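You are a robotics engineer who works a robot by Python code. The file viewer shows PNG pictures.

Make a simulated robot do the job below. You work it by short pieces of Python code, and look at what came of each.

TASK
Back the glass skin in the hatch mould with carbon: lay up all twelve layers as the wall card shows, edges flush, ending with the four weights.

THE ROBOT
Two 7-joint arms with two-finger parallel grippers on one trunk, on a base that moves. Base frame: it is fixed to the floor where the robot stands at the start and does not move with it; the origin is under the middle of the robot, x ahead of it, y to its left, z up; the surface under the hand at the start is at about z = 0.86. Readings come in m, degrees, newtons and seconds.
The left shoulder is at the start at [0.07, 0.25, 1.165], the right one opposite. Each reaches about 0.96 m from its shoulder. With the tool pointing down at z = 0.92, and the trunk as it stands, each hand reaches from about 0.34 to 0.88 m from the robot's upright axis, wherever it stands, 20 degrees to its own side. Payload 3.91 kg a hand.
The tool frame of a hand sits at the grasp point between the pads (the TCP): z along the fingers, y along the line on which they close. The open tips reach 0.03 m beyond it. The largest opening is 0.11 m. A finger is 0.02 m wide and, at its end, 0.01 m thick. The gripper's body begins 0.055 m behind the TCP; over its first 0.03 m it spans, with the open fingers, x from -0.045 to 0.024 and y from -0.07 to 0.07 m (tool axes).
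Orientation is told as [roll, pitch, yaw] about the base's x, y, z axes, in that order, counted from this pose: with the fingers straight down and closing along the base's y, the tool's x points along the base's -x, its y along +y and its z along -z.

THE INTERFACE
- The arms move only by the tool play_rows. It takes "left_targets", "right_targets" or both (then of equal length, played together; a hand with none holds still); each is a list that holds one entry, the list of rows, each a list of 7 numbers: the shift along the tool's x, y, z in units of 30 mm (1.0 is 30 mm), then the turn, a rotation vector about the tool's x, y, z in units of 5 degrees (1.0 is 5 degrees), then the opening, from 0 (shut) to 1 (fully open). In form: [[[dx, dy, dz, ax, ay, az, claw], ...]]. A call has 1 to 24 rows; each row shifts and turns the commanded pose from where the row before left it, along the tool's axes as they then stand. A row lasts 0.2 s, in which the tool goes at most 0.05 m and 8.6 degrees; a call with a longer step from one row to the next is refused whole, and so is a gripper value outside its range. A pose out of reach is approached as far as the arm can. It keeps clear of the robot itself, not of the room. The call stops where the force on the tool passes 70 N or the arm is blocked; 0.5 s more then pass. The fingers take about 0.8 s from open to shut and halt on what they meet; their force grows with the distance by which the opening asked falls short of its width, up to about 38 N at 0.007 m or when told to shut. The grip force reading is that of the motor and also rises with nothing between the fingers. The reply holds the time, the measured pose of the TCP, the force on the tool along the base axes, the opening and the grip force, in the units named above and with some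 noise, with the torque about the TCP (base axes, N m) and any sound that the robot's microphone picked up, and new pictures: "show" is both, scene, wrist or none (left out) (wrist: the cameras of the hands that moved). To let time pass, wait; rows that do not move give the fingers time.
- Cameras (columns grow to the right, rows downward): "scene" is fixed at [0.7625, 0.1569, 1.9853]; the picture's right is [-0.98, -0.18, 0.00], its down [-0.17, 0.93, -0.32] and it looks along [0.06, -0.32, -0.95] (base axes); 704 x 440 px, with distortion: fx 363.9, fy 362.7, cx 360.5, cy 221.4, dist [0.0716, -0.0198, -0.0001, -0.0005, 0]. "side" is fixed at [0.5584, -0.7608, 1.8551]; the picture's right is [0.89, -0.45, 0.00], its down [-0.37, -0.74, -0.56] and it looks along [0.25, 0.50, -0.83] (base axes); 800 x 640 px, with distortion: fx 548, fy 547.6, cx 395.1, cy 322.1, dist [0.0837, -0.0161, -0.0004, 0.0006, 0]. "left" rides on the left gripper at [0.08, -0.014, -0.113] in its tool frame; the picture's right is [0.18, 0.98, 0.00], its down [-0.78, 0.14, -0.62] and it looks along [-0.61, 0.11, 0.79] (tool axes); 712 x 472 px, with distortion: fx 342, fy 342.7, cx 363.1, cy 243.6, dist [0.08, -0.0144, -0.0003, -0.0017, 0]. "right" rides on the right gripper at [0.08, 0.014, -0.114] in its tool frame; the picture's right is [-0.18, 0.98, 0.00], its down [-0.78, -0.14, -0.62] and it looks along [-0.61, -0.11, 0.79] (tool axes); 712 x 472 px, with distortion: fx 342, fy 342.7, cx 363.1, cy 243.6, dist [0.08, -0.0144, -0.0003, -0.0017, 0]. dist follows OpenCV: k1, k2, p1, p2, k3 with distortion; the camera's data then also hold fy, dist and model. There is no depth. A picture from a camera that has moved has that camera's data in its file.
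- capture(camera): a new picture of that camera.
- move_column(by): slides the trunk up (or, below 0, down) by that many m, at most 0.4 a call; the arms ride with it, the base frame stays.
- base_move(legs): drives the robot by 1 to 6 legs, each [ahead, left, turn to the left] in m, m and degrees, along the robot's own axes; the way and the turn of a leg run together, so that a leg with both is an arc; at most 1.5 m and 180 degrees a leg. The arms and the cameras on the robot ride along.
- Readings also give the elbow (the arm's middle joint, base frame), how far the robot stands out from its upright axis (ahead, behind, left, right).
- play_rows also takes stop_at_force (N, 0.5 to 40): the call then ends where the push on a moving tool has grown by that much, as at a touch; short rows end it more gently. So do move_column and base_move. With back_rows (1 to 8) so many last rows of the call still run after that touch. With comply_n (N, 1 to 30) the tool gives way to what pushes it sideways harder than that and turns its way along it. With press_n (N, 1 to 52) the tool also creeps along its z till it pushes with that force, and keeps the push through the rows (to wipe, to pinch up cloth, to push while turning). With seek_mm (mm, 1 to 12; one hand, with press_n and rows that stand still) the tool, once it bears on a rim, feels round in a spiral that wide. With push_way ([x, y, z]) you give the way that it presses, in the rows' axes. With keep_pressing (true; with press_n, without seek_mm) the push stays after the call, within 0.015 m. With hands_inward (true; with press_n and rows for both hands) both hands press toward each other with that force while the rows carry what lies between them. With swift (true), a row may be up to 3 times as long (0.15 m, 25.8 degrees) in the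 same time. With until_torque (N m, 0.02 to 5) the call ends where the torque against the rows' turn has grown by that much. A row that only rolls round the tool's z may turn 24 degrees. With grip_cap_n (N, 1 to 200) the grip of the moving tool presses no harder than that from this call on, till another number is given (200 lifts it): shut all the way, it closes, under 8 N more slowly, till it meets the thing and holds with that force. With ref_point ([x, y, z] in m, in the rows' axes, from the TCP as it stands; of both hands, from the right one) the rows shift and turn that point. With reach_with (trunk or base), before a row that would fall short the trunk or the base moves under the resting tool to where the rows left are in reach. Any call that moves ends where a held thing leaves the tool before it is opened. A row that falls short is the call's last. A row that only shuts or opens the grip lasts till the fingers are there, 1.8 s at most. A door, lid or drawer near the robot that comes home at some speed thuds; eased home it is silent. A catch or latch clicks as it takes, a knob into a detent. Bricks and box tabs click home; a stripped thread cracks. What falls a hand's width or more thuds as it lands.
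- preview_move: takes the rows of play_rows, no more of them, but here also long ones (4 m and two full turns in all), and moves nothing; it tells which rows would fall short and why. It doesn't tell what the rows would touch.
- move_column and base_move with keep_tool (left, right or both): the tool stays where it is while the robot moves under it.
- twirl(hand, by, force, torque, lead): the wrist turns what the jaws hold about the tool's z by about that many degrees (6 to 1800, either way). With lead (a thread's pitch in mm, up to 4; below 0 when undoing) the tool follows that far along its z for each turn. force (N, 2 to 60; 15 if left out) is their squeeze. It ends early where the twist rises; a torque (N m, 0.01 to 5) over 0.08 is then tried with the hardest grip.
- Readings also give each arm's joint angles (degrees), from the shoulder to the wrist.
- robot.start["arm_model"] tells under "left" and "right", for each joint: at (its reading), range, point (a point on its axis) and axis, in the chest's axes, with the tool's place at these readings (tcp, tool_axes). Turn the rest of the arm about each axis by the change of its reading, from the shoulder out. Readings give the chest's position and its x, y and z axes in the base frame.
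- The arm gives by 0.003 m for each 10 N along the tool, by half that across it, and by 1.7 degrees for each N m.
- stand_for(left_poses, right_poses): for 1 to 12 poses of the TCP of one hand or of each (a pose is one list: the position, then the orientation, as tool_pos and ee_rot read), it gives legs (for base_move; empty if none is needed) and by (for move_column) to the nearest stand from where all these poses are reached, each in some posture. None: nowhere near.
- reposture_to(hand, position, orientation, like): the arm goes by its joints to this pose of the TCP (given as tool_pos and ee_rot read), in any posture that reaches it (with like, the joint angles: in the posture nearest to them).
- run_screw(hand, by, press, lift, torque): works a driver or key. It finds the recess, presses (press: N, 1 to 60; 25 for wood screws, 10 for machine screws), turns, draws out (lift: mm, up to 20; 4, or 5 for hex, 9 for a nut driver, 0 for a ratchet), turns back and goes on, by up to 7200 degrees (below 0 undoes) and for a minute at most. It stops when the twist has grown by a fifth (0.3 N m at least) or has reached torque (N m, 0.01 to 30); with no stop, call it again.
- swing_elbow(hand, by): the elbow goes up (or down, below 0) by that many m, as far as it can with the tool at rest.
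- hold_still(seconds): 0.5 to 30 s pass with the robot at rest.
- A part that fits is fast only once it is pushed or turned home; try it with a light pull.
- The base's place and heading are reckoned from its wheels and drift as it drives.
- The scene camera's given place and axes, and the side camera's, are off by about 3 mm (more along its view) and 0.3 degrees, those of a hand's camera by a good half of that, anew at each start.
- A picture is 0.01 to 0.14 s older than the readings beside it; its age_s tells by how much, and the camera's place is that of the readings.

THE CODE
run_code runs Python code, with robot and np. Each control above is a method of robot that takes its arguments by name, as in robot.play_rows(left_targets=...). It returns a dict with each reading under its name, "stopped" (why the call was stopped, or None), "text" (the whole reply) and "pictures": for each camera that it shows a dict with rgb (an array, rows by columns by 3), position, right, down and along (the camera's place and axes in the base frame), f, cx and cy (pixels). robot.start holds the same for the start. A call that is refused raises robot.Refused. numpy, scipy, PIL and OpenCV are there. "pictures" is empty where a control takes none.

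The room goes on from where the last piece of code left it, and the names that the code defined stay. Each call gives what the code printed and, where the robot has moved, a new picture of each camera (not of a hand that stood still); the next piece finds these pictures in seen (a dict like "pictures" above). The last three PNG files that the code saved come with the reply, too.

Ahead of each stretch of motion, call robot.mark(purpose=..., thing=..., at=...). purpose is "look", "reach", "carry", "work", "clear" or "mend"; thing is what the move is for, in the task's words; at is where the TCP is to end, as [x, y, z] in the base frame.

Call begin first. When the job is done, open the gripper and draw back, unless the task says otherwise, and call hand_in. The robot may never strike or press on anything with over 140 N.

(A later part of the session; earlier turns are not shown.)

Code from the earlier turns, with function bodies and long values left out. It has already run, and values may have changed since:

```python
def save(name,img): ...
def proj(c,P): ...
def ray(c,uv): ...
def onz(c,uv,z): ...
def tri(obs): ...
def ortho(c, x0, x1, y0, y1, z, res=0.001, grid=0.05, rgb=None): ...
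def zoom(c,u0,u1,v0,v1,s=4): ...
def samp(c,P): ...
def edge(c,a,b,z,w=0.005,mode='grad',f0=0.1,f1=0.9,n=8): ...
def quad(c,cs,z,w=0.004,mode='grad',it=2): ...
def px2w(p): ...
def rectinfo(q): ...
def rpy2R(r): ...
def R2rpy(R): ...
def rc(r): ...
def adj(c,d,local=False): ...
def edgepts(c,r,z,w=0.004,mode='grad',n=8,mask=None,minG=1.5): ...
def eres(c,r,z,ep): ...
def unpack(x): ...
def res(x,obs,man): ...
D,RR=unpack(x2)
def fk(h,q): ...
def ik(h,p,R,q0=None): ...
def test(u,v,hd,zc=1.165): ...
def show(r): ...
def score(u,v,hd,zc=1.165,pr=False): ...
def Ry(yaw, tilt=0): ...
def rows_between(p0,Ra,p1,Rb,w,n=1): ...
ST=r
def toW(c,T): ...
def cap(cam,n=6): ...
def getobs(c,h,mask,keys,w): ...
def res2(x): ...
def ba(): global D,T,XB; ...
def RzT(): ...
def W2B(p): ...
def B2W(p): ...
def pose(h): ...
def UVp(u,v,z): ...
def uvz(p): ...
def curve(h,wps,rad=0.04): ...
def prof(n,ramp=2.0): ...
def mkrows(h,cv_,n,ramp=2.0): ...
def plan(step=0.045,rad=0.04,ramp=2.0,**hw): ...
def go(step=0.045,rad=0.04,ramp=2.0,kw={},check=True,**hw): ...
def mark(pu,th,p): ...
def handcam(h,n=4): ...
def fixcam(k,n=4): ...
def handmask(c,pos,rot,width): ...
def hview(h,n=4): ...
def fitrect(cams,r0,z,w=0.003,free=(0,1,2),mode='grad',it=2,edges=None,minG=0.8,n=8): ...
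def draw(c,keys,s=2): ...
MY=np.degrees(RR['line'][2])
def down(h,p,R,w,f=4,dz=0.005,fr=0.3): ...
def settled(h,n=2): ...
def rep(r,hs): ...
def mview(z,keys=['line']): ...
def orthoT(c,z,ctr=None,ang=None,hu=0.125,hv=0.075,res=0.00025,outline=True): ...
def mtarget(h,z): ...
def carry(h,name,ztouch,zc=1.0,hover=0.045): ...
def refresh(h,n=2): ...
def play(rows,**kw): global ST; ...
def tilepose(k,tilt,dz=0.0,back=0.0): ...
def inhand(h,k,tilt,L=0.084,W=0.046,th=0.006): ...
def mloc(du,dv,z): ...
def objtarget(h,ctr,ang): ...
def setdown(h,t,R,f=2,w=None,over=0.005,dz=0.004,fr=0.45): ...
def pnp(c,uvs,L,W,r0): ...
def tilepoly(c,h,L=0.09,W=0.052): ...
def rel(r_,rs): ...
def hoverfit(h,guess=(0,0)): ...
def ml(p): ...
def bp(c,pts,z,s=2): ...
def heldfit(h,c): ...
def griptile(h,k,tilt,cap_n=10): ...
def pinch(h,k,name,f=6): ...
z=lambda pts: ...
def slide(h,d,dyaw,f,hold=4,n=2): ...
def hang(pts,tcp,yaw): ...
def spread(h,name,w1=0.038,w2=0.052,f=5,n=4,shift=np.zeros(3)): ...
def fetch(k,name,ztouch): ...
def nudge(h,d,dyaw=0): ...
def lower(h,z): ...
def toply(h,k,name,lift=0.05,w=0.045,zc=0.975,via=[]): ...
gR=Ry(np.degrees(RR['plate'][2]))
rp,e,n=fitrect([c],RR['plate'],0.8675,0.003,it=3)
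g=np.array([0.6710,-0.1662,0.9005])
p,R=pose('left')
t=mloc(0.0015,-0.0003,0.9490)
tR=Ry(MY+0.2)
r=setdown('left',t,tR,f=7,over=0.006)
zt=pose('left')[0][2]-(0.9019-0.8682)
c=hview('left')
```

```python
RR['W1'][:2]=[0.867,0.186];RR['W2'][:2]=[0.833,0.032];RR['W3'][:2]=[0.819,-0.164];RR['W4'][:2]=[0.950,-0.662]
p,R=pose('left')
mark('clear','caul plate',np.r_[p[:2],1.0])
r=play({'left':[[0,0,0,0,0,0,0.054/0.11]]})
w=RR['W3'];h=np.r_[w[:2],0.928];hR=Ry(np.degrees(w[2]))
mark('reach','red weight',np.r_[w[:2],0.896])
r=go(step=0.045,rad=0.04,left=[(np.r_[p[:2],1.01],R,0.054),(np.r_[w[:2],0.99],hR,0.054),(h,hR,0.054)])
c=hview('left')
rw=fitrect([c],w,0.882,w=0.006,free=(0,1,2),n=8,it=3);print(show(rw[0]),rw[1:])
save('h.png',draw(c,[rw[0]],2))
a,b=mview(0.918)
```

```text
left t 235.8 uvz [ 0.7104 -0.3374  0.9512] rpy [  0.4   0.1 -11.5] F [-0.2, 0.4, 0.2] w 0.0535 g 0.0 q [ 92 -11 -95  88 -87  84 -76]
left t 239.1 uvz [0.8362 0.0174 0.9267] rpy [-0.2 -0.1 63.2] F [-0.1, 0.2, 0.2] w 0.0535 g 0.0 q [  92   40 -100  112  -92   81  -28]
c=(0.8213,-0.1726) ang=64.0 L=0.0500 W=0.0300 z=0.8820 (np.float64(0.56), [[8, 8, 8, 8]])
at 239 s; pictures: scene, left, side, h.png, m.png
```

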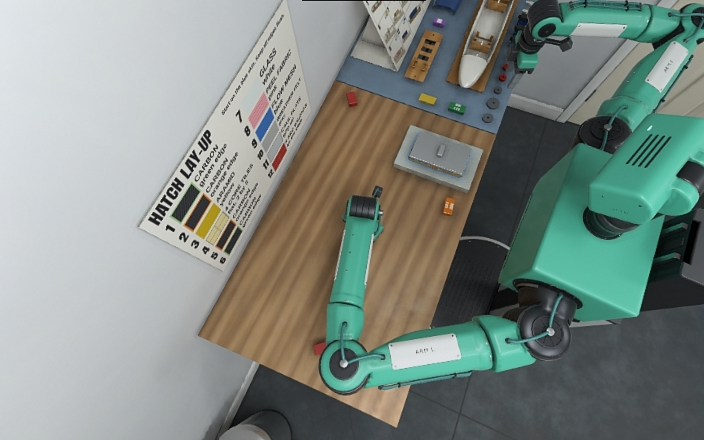

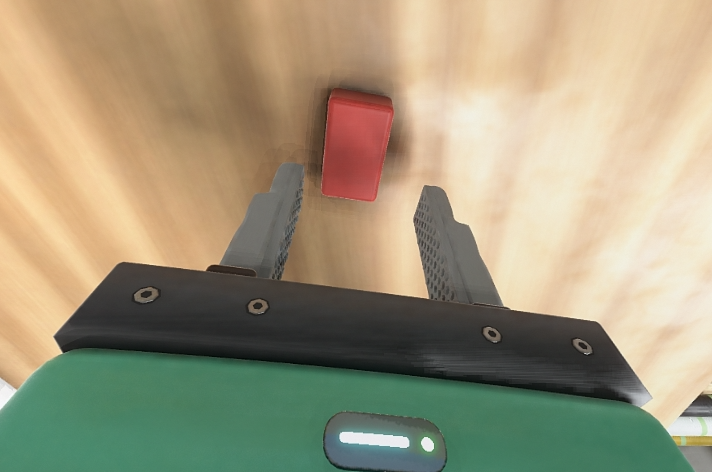

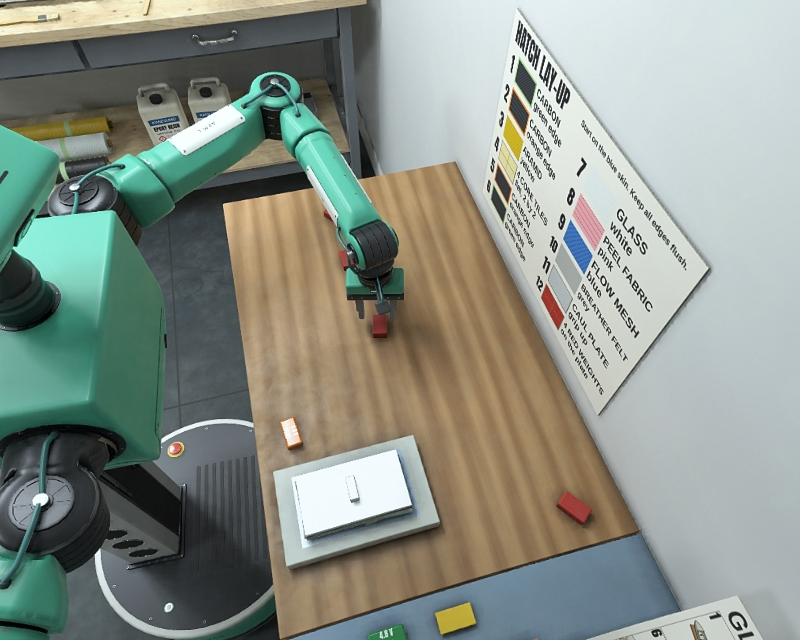

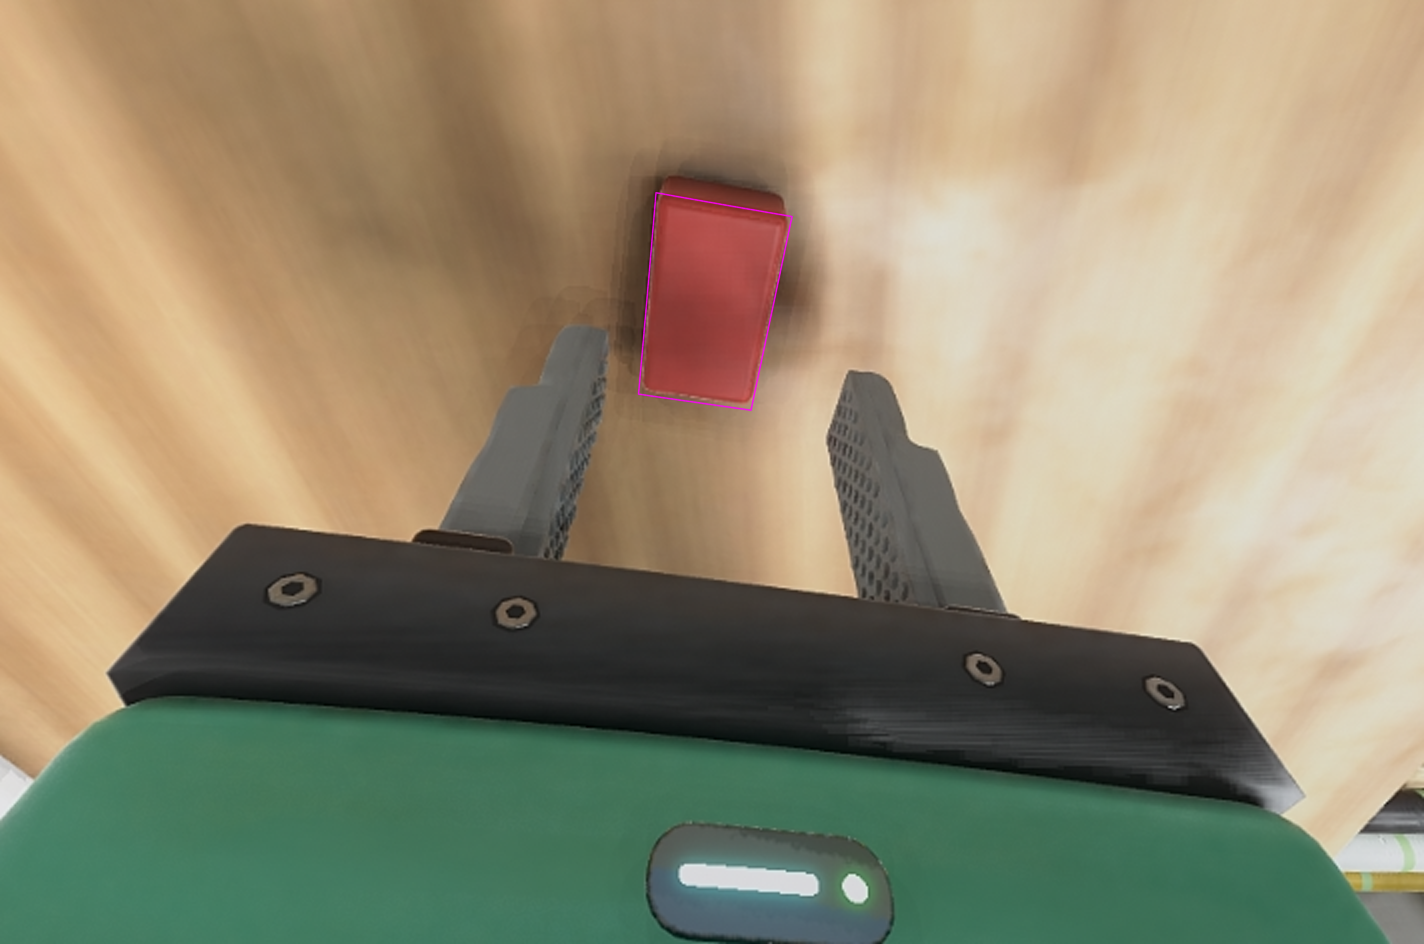

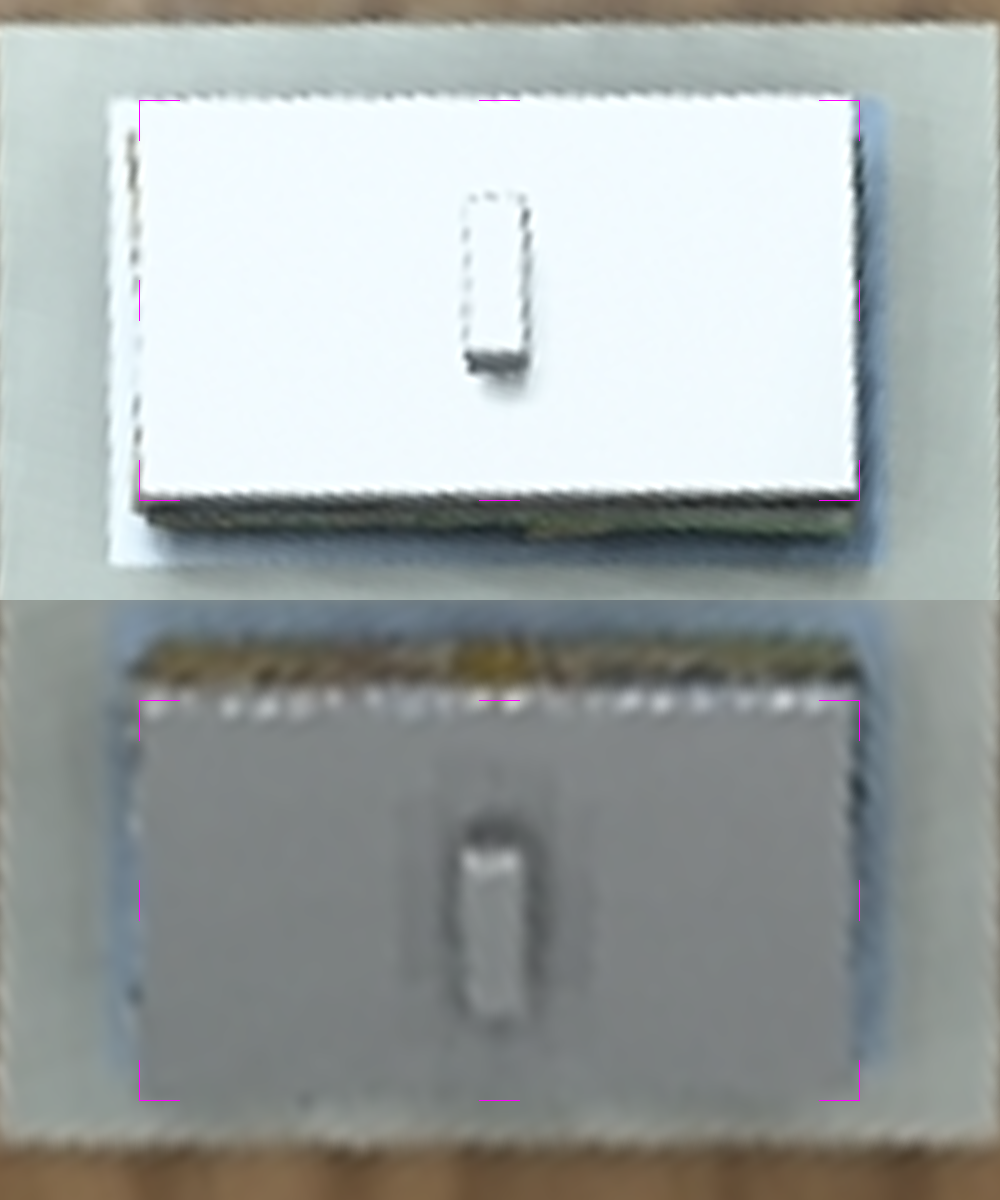

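```python
def pickw(h,rw,yaw,wopen):
    g=np.r_[rw[:2],0.8960];gR=Ry(yaw)
    r=down(h,g,gR,wopen,f=5,fr=0.4)
    print('err',uvz(pose(h)[0]-g))
    if r['stopped']: return None
    r=play({h:[[0,0,0,0,0,0,0.0]]},grip_cap_n=200)
    p,R=pose(h);d=R.T@(g-p);print('obj in tool',np.round(d,4))
    return p[2]
zg=pickw('left',rw[0],np.degrees(rw[0][2]),0.048)
if zg and 0.024<ST['left_width']<0.034:
    p,R=pose('left');tz=zg+(0.9175-0.862)
    t=mloc(0.052,0.027,tz);tR=Ry(MY)
    mark('carry','red weight',t)
    r=go(step=0.045,rad=0.05,left=[(np.r_[p[:2],1.0],R,0),(np.r_[t[:2],1.005],tR,0),(np.r_[t[:2],tz+0.02],tR,0)])
    print(ml(pose('left')[0]),tz)
    c=hview('left');save('h.png',draw(c,[np.r_[RR['line'][:3],0.18,0.1,0.9175]],2))
    a,b=mview(0.918)
```

```text
left t 240.8 uvz [0.8366 0.0017 0.8981] rpy [ 0.   0.1 64.1] F [0.7, -0.1, 0.0] w 0.0477 g 0.0 q [  89   37 -101  110  -94   80  -26]
err [-0.0027 -0.0032  0.0021]
left t 241.4 uvz [0.8375 0.0026 0.8961] rpy [ 0.2 -0.  64.1] F [-0.1, -0.6, -0.3] w 0.0299 g 37.6 q [  89   37 -101  110  -94   80  -27]
obj in tool [-0.0027 -0.0012  0.0001]
left t 244.6 uvz [ 0.7609 -0.3106  0.9737] rpy [ -0.5  -0.2 -12. ] F [-0.1, 0.2, -2.1] w 0.0294 g 37.8 q [ 93  -6 -93  87 -87  86 -83]
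[0.0531 0.0258] 0.9515814323767355
at 245 s; pictures: scene, left, side, h.png, m.png
```

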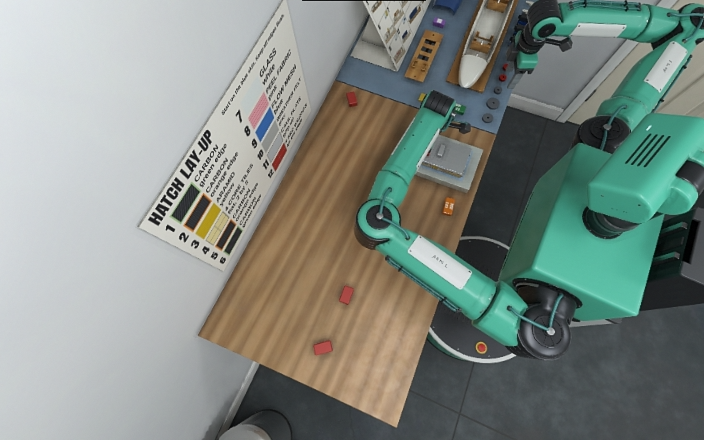

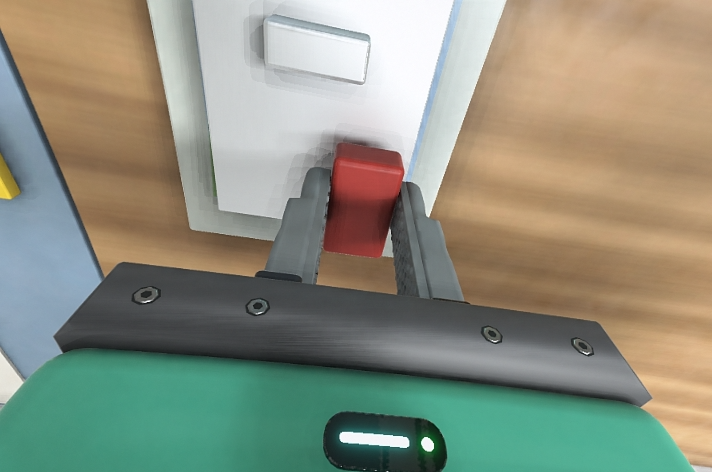

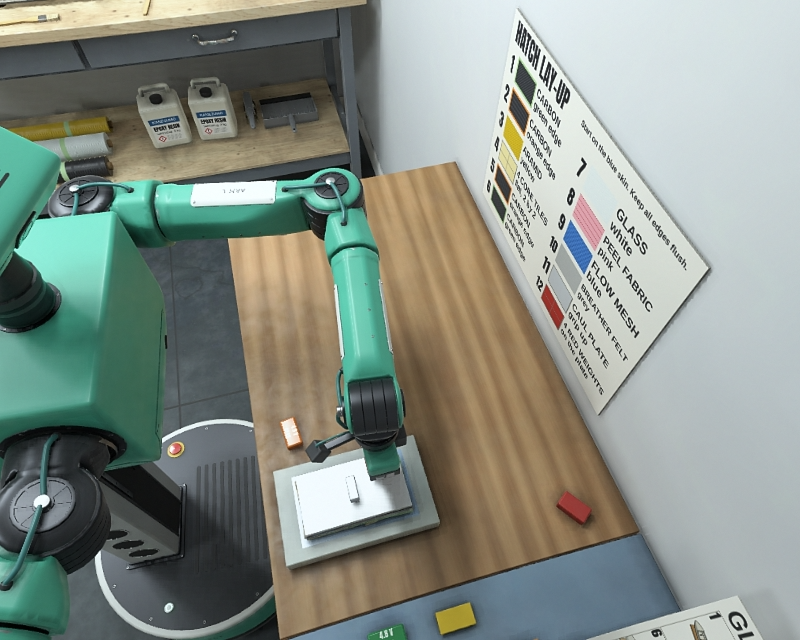

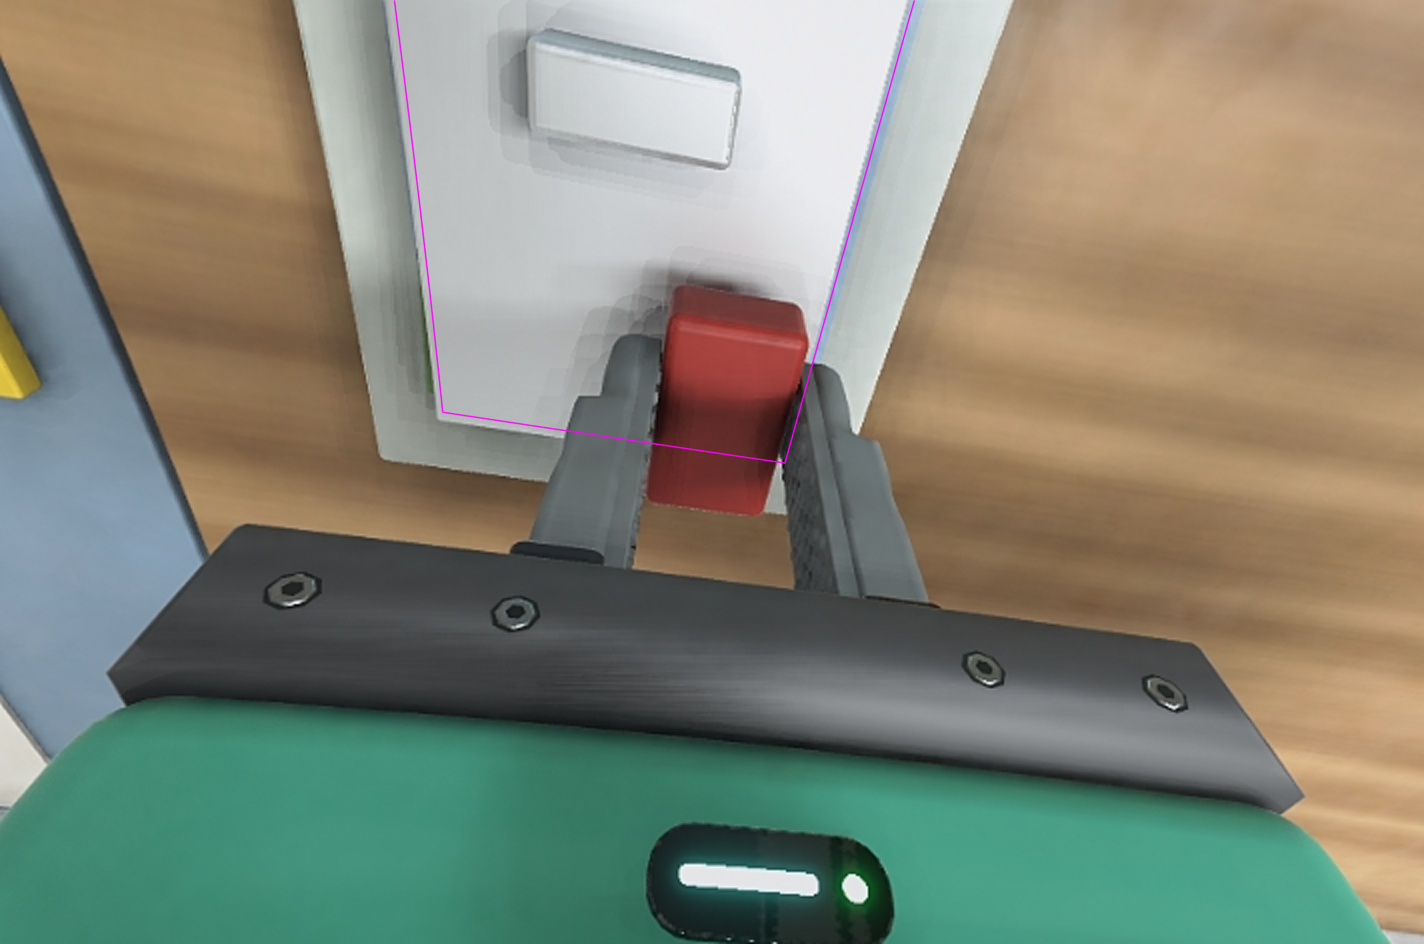

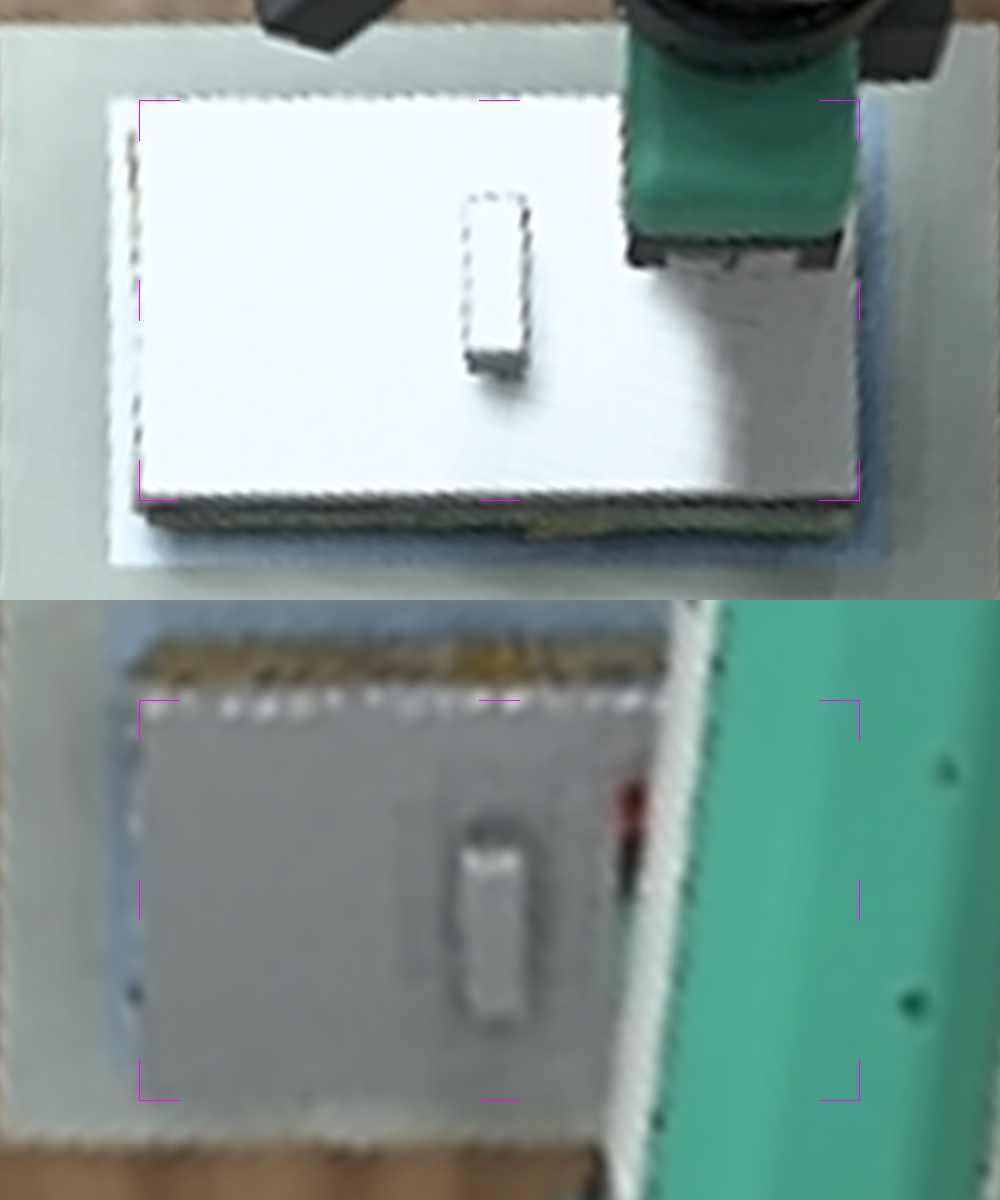

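```python
t=mloc(0.0495,0.026,tz)
r=setdown('left',t,tR,f=2.5,over=0.006)
print(r['stopped'],ml(pose('left')[0]))
p,R=pose('left')
if r['stopped'] and abs(p[2]-tz)<0.004:
    mark('clear','red weight',np.r_[p[:2],1.0])
    r=play({'left':[[0,0,0,0,0,0,0.042/0.11]]})
    w=RR['W2'].copy();w[:2]=[0.832,0.026];h=np.r_[w[:2],0.926];hR=Ry(np.degrees(w[2]))
    mark('reach','red weight',np.r_[w[:2],0.896])
    r=go(step=0.045,rad=0.04,left=[(np.r_[p[:2],1.015],R,0.042),(np.r_[w[:2],0.99],hR,0.052),(h,hR,0.052)])
    c=hview('left')
    rw=fitrect([c],w,0.8815,w=0.006,free=(0,1,2),n=8,it=3);print(show(rw[0]),rw[1:])
    save('h.png',draw(c,[rw[0]],2))
    a,b=mview(0.918)
```

```text
STOPPED stopped in row 7 (left hand): the force on the tool changed by as much as was asked; the c
left t 246.5 uvz [ 0.7556 -0.3106  0.9552] rpy [  0.1   0.1 -11.4] F [0.3, -0.4, -1.3] w 0.0294 g 38.6 q [ 92  -6 -94  87 -88  86 -82]
err [-0.0017 -0.0002  0.0036]
stopped in row 7 (left hand): the force on the tool changed by as much as was asked; the commanded pose now lies on the row's line, as far along as the tool got [0.0478 0.0258]
left t 247.1 uvz [ 0.7566 -0.31    0.9545] rpy [  0.3   0.1 -11.5] F [0.7, -0.5, 0.6] w 0.0423 g 0.1 q [ 92  -6 -94  87 -88  86 -82]
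left t 251.3 uvz [0.8108 0.204  0.9265] rpy [-0.1 -0.1 80.6] F [-0.1, 0.0, -0.7] w 0.0517 g 0.1 q [ 91  67 -99 119 -94  83 -31]
c=(0.8347,0.0242) ang=80.4 L=0.0500 W=0.0300 z=0.8815 (np.float64(0.43), [[8, 8, 8, 8]])
at 251 s; pictures: scene, left, side, h.png, m.png
```

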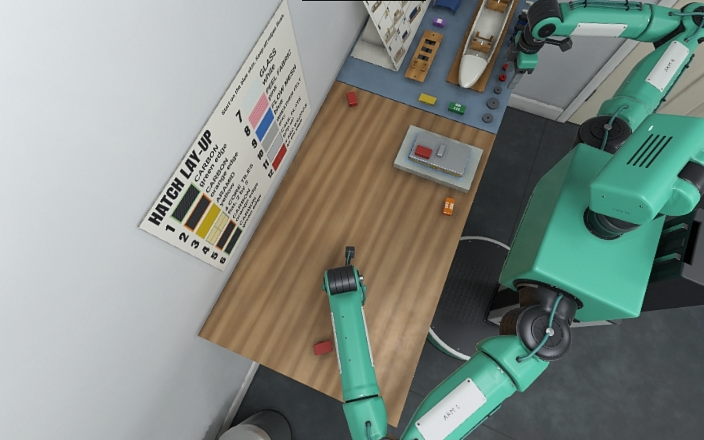

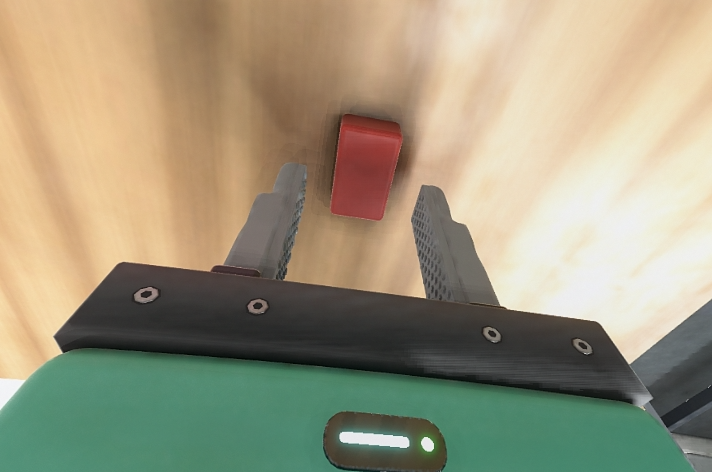

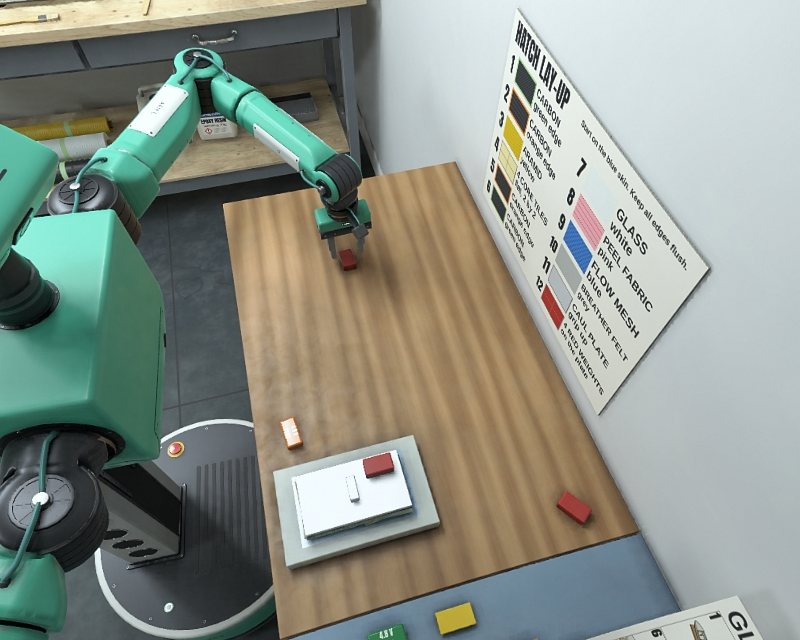

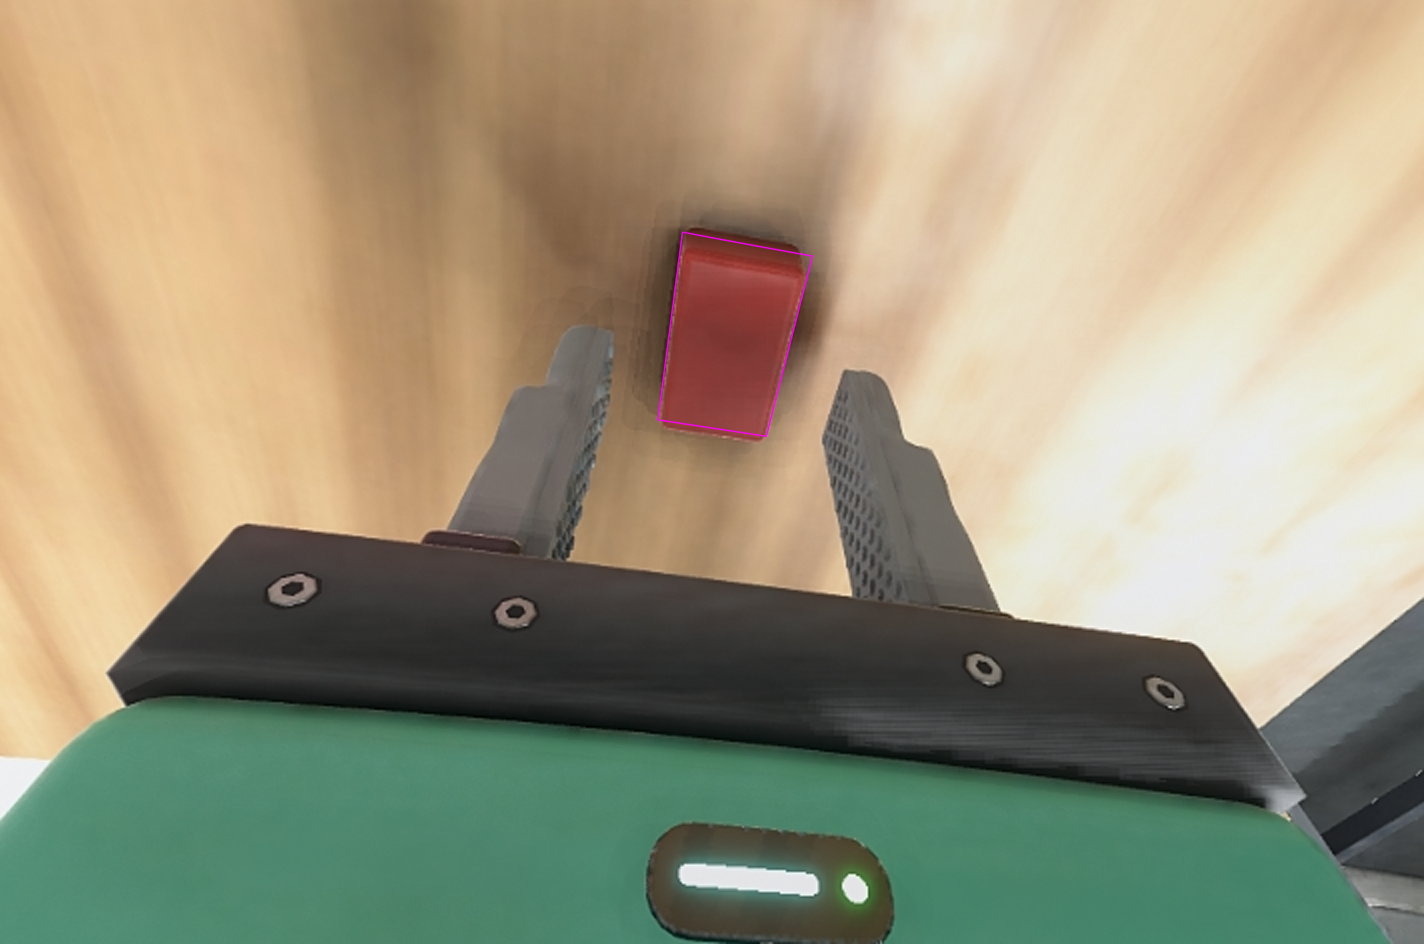

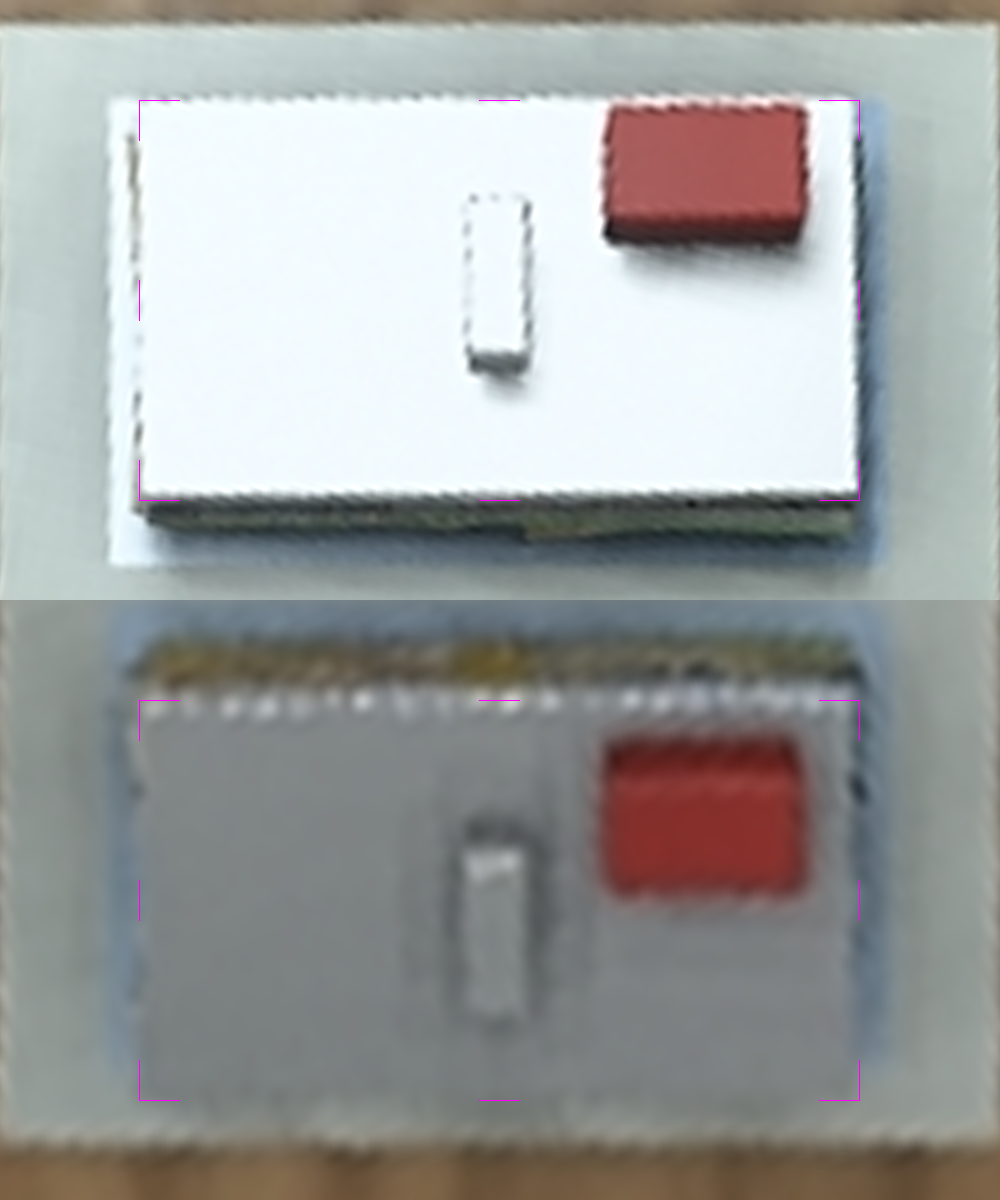

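```python
w=rw[0].copy();w[:2]+=0.003*np.array([np.cos(w[2]),np.sin(w[2])])
def pickw(h,rw,yaw,wopen):
    g=np.r_[rw[:2],0.8960];gR=Ry(yaw)
    r=down(h,g,gR,wopen,f=5,fr=0.4)
    print('err',uvz(pose(h)[0]-g))
    if r['stopped']: return None,None
    r=play({h:[[0,0,0,0,0,0,0.0]]},grip_cap_n=200)
    p,R=pose(h);d=R.T@(g-p);print('obj in tool',np.round(d,4))
    return p[2],d
zg,d=pickw('left',w,np.degrees(w[2]),0.047)
if zg and 0.024<ST['left_width']<0.034:
    p,R=pose('left');tz=zg+(0.9195-0.862)
    t=mloc(-0.050+d[0],-0.027,tz);tR=Ry(MY)
    mark('carry','red weight',t)
    r=go(step=0.045,rad=0.05,left=[(np.r_[p[:2],1.0],R,0),(np.r_[t[:2],1.02],tR,0),(np.r_[t[:2],tz+0.025],tR,0)])
    print(ml(pose('left')[0]),tz)
    c=hview('left');save('h.png',draw(c,[np.r_[RR['line'][:3],0.18,0.1,0.9185]],2))
```

```text
left t 253.0 uvz [0.8098 0.2024 0.8953] rpy [ 0.1 -0.2 80.3] F [-0.2, 0.1, 0.6] w 0.0478 g 0.1 q [  88   66 -100  119  -97   80  -31]
err [-0.0009 -0.0007 -0.0007]
left t 253.6 uvz [0.8087 0.203  0.8953] rpy [-0.   0.1 80.2] F [-1.3, 0.8, 1.0] w 0.0297 g 38.4 q [  88   66 -100  119  -97   80  -31]
obj in tool [ 0.     -0.0019 -0.0007]
left t 257.7 uvz [ 0.658  -0.3669  0.9772] rpy [  0.1   0.  -11.6] F [-1.0, -0.4, -1.5] w 0.0297 g 38.1 q [ 95 -17 -92  89 -86  86 -71]
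[-0.0502 -0.0299] 0.9528171134313329
at 258 s; pictures: scene, left, side, h.png
```

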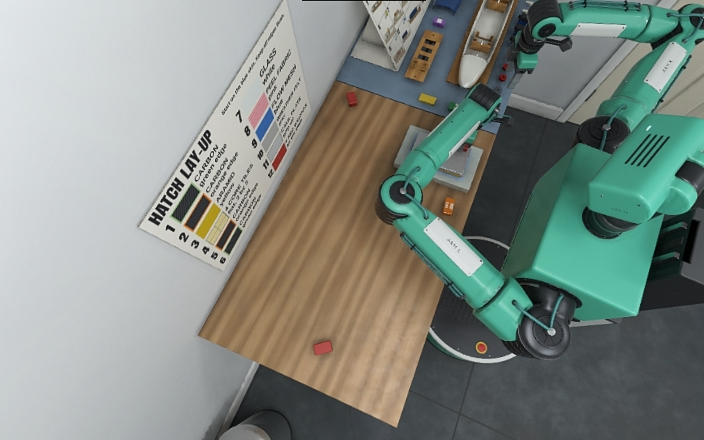

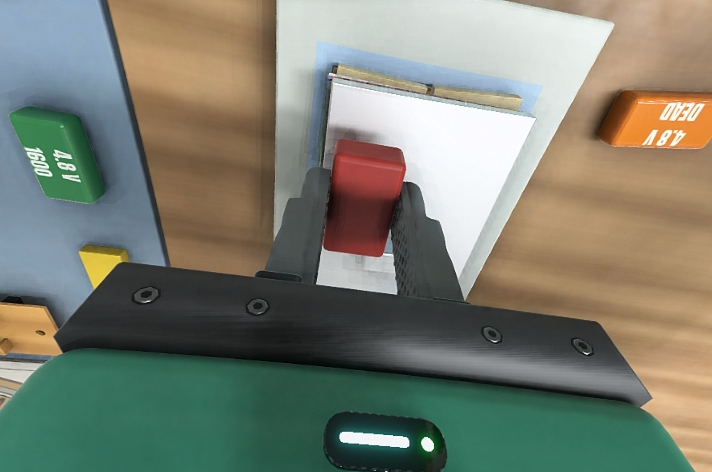

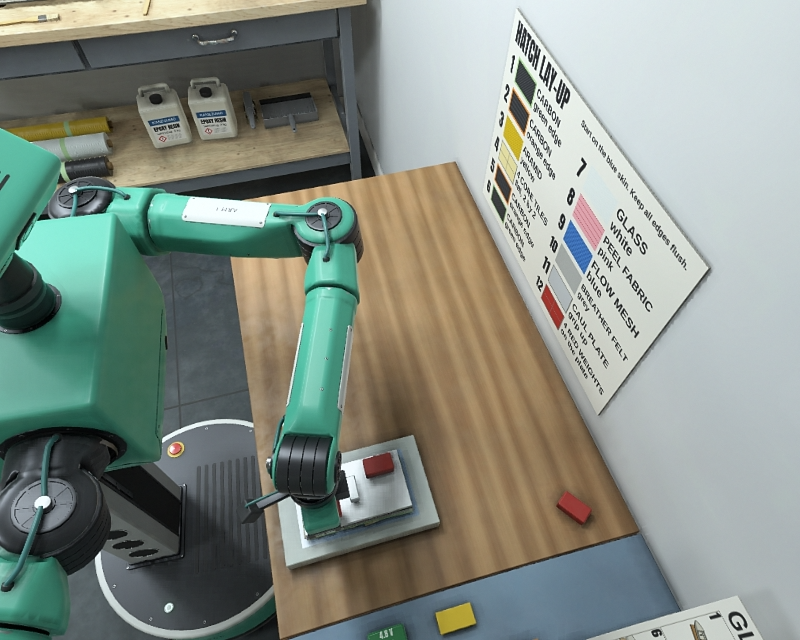

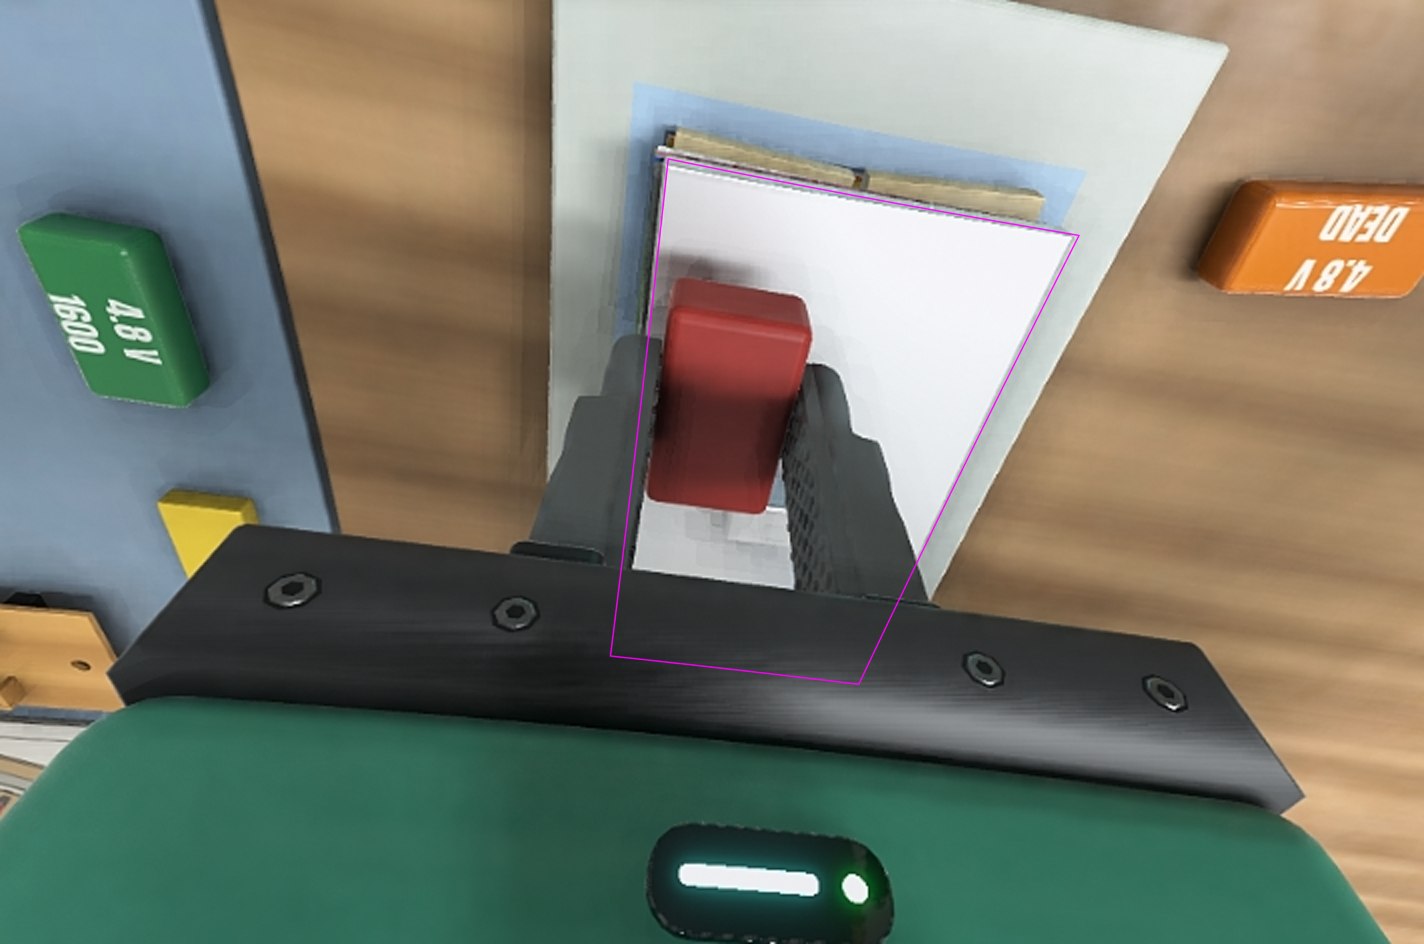

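```python
t=mloc(-0.050,-0.0285,tz)
r=setdown('left',t,tR,f=2.5,over=0.006)
print(r['stopped'],ml(pose('left')[0]))
p,R=pose('left')
if r['stopped'] and abs(p[2]-tz)<0.004:
    mark('clear','red weight',np.r_[p[:2],1.0])
    r=play({'left':[[0,0,0,0,0,0,0.042/0.11]]})
    w=RR['W1'].copy();w[:2]=[0.869,0.184];h=np.r_[w[:2],0.926];hR=Ry(np.degrees(w[2]))
    mark('reach','red weight',np.r_[w[:2],0.896])
    r=go(step=0.047,rad=0.04,left=[(np.r_[p[:2],1.025],R,0.042),(np.r_[w[:2],0.99],hR,0.052),(h,hR,0.052)])
    c=hview('left')
    rw=fitrect([c],w,0.8815,w=0.006,free=(0,1,2),n=8,it=3);print(show(rw[0]),rw[1:])
    save('h.png',draw(c,[rw[0]],2))
    a,b=mview(0.918)
```

```text
STOPPED stopped in row 7 (left hand): the force on the tool changed by as much as was asked; the c
left t 259.7 uvz [ 0.6587 -0.3667  0.9529] rpy [  0.2   0.1 -12. ] F [0.9, 0.1, 0.6] w 0.0297 g 38.3 q [ 93 -16 -95  89 -87  85 -71]
err [ 0.0005 -0.0012  0.    ]
stopped in row 7 (left hand): the force on the tool changed by as much as was asked; the commanded pose now lies on the row's line, as far along as the tool got [-0.0495 -0.0297]
left t 260.3 uvz [ 0.6589 -0.3651  0.952 ] rpy [  0.1   0.1 -12.1] F [0.1, 0.7, -0.4] w 0.0425 g 0.1 q [ 93 -16 -95  89 -87  85 -71]
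left t 265.5 uvz [0.8103 0.3644 0.9265] rpy [-0.2  0.  26.1] F [0.3, -0.1, 0.5] w 0.052 g 0.1 q [  85   83  -92  110  -93   84 -110]
c=(0.8675,0.1835) ang=24.4 L=0.0500 W=0.0300 z=0.8815 (np.float64(0.73), [[8, 8, 8, 8]])
at 266 s; pictures: scene, left, side, h.png, m.png
```

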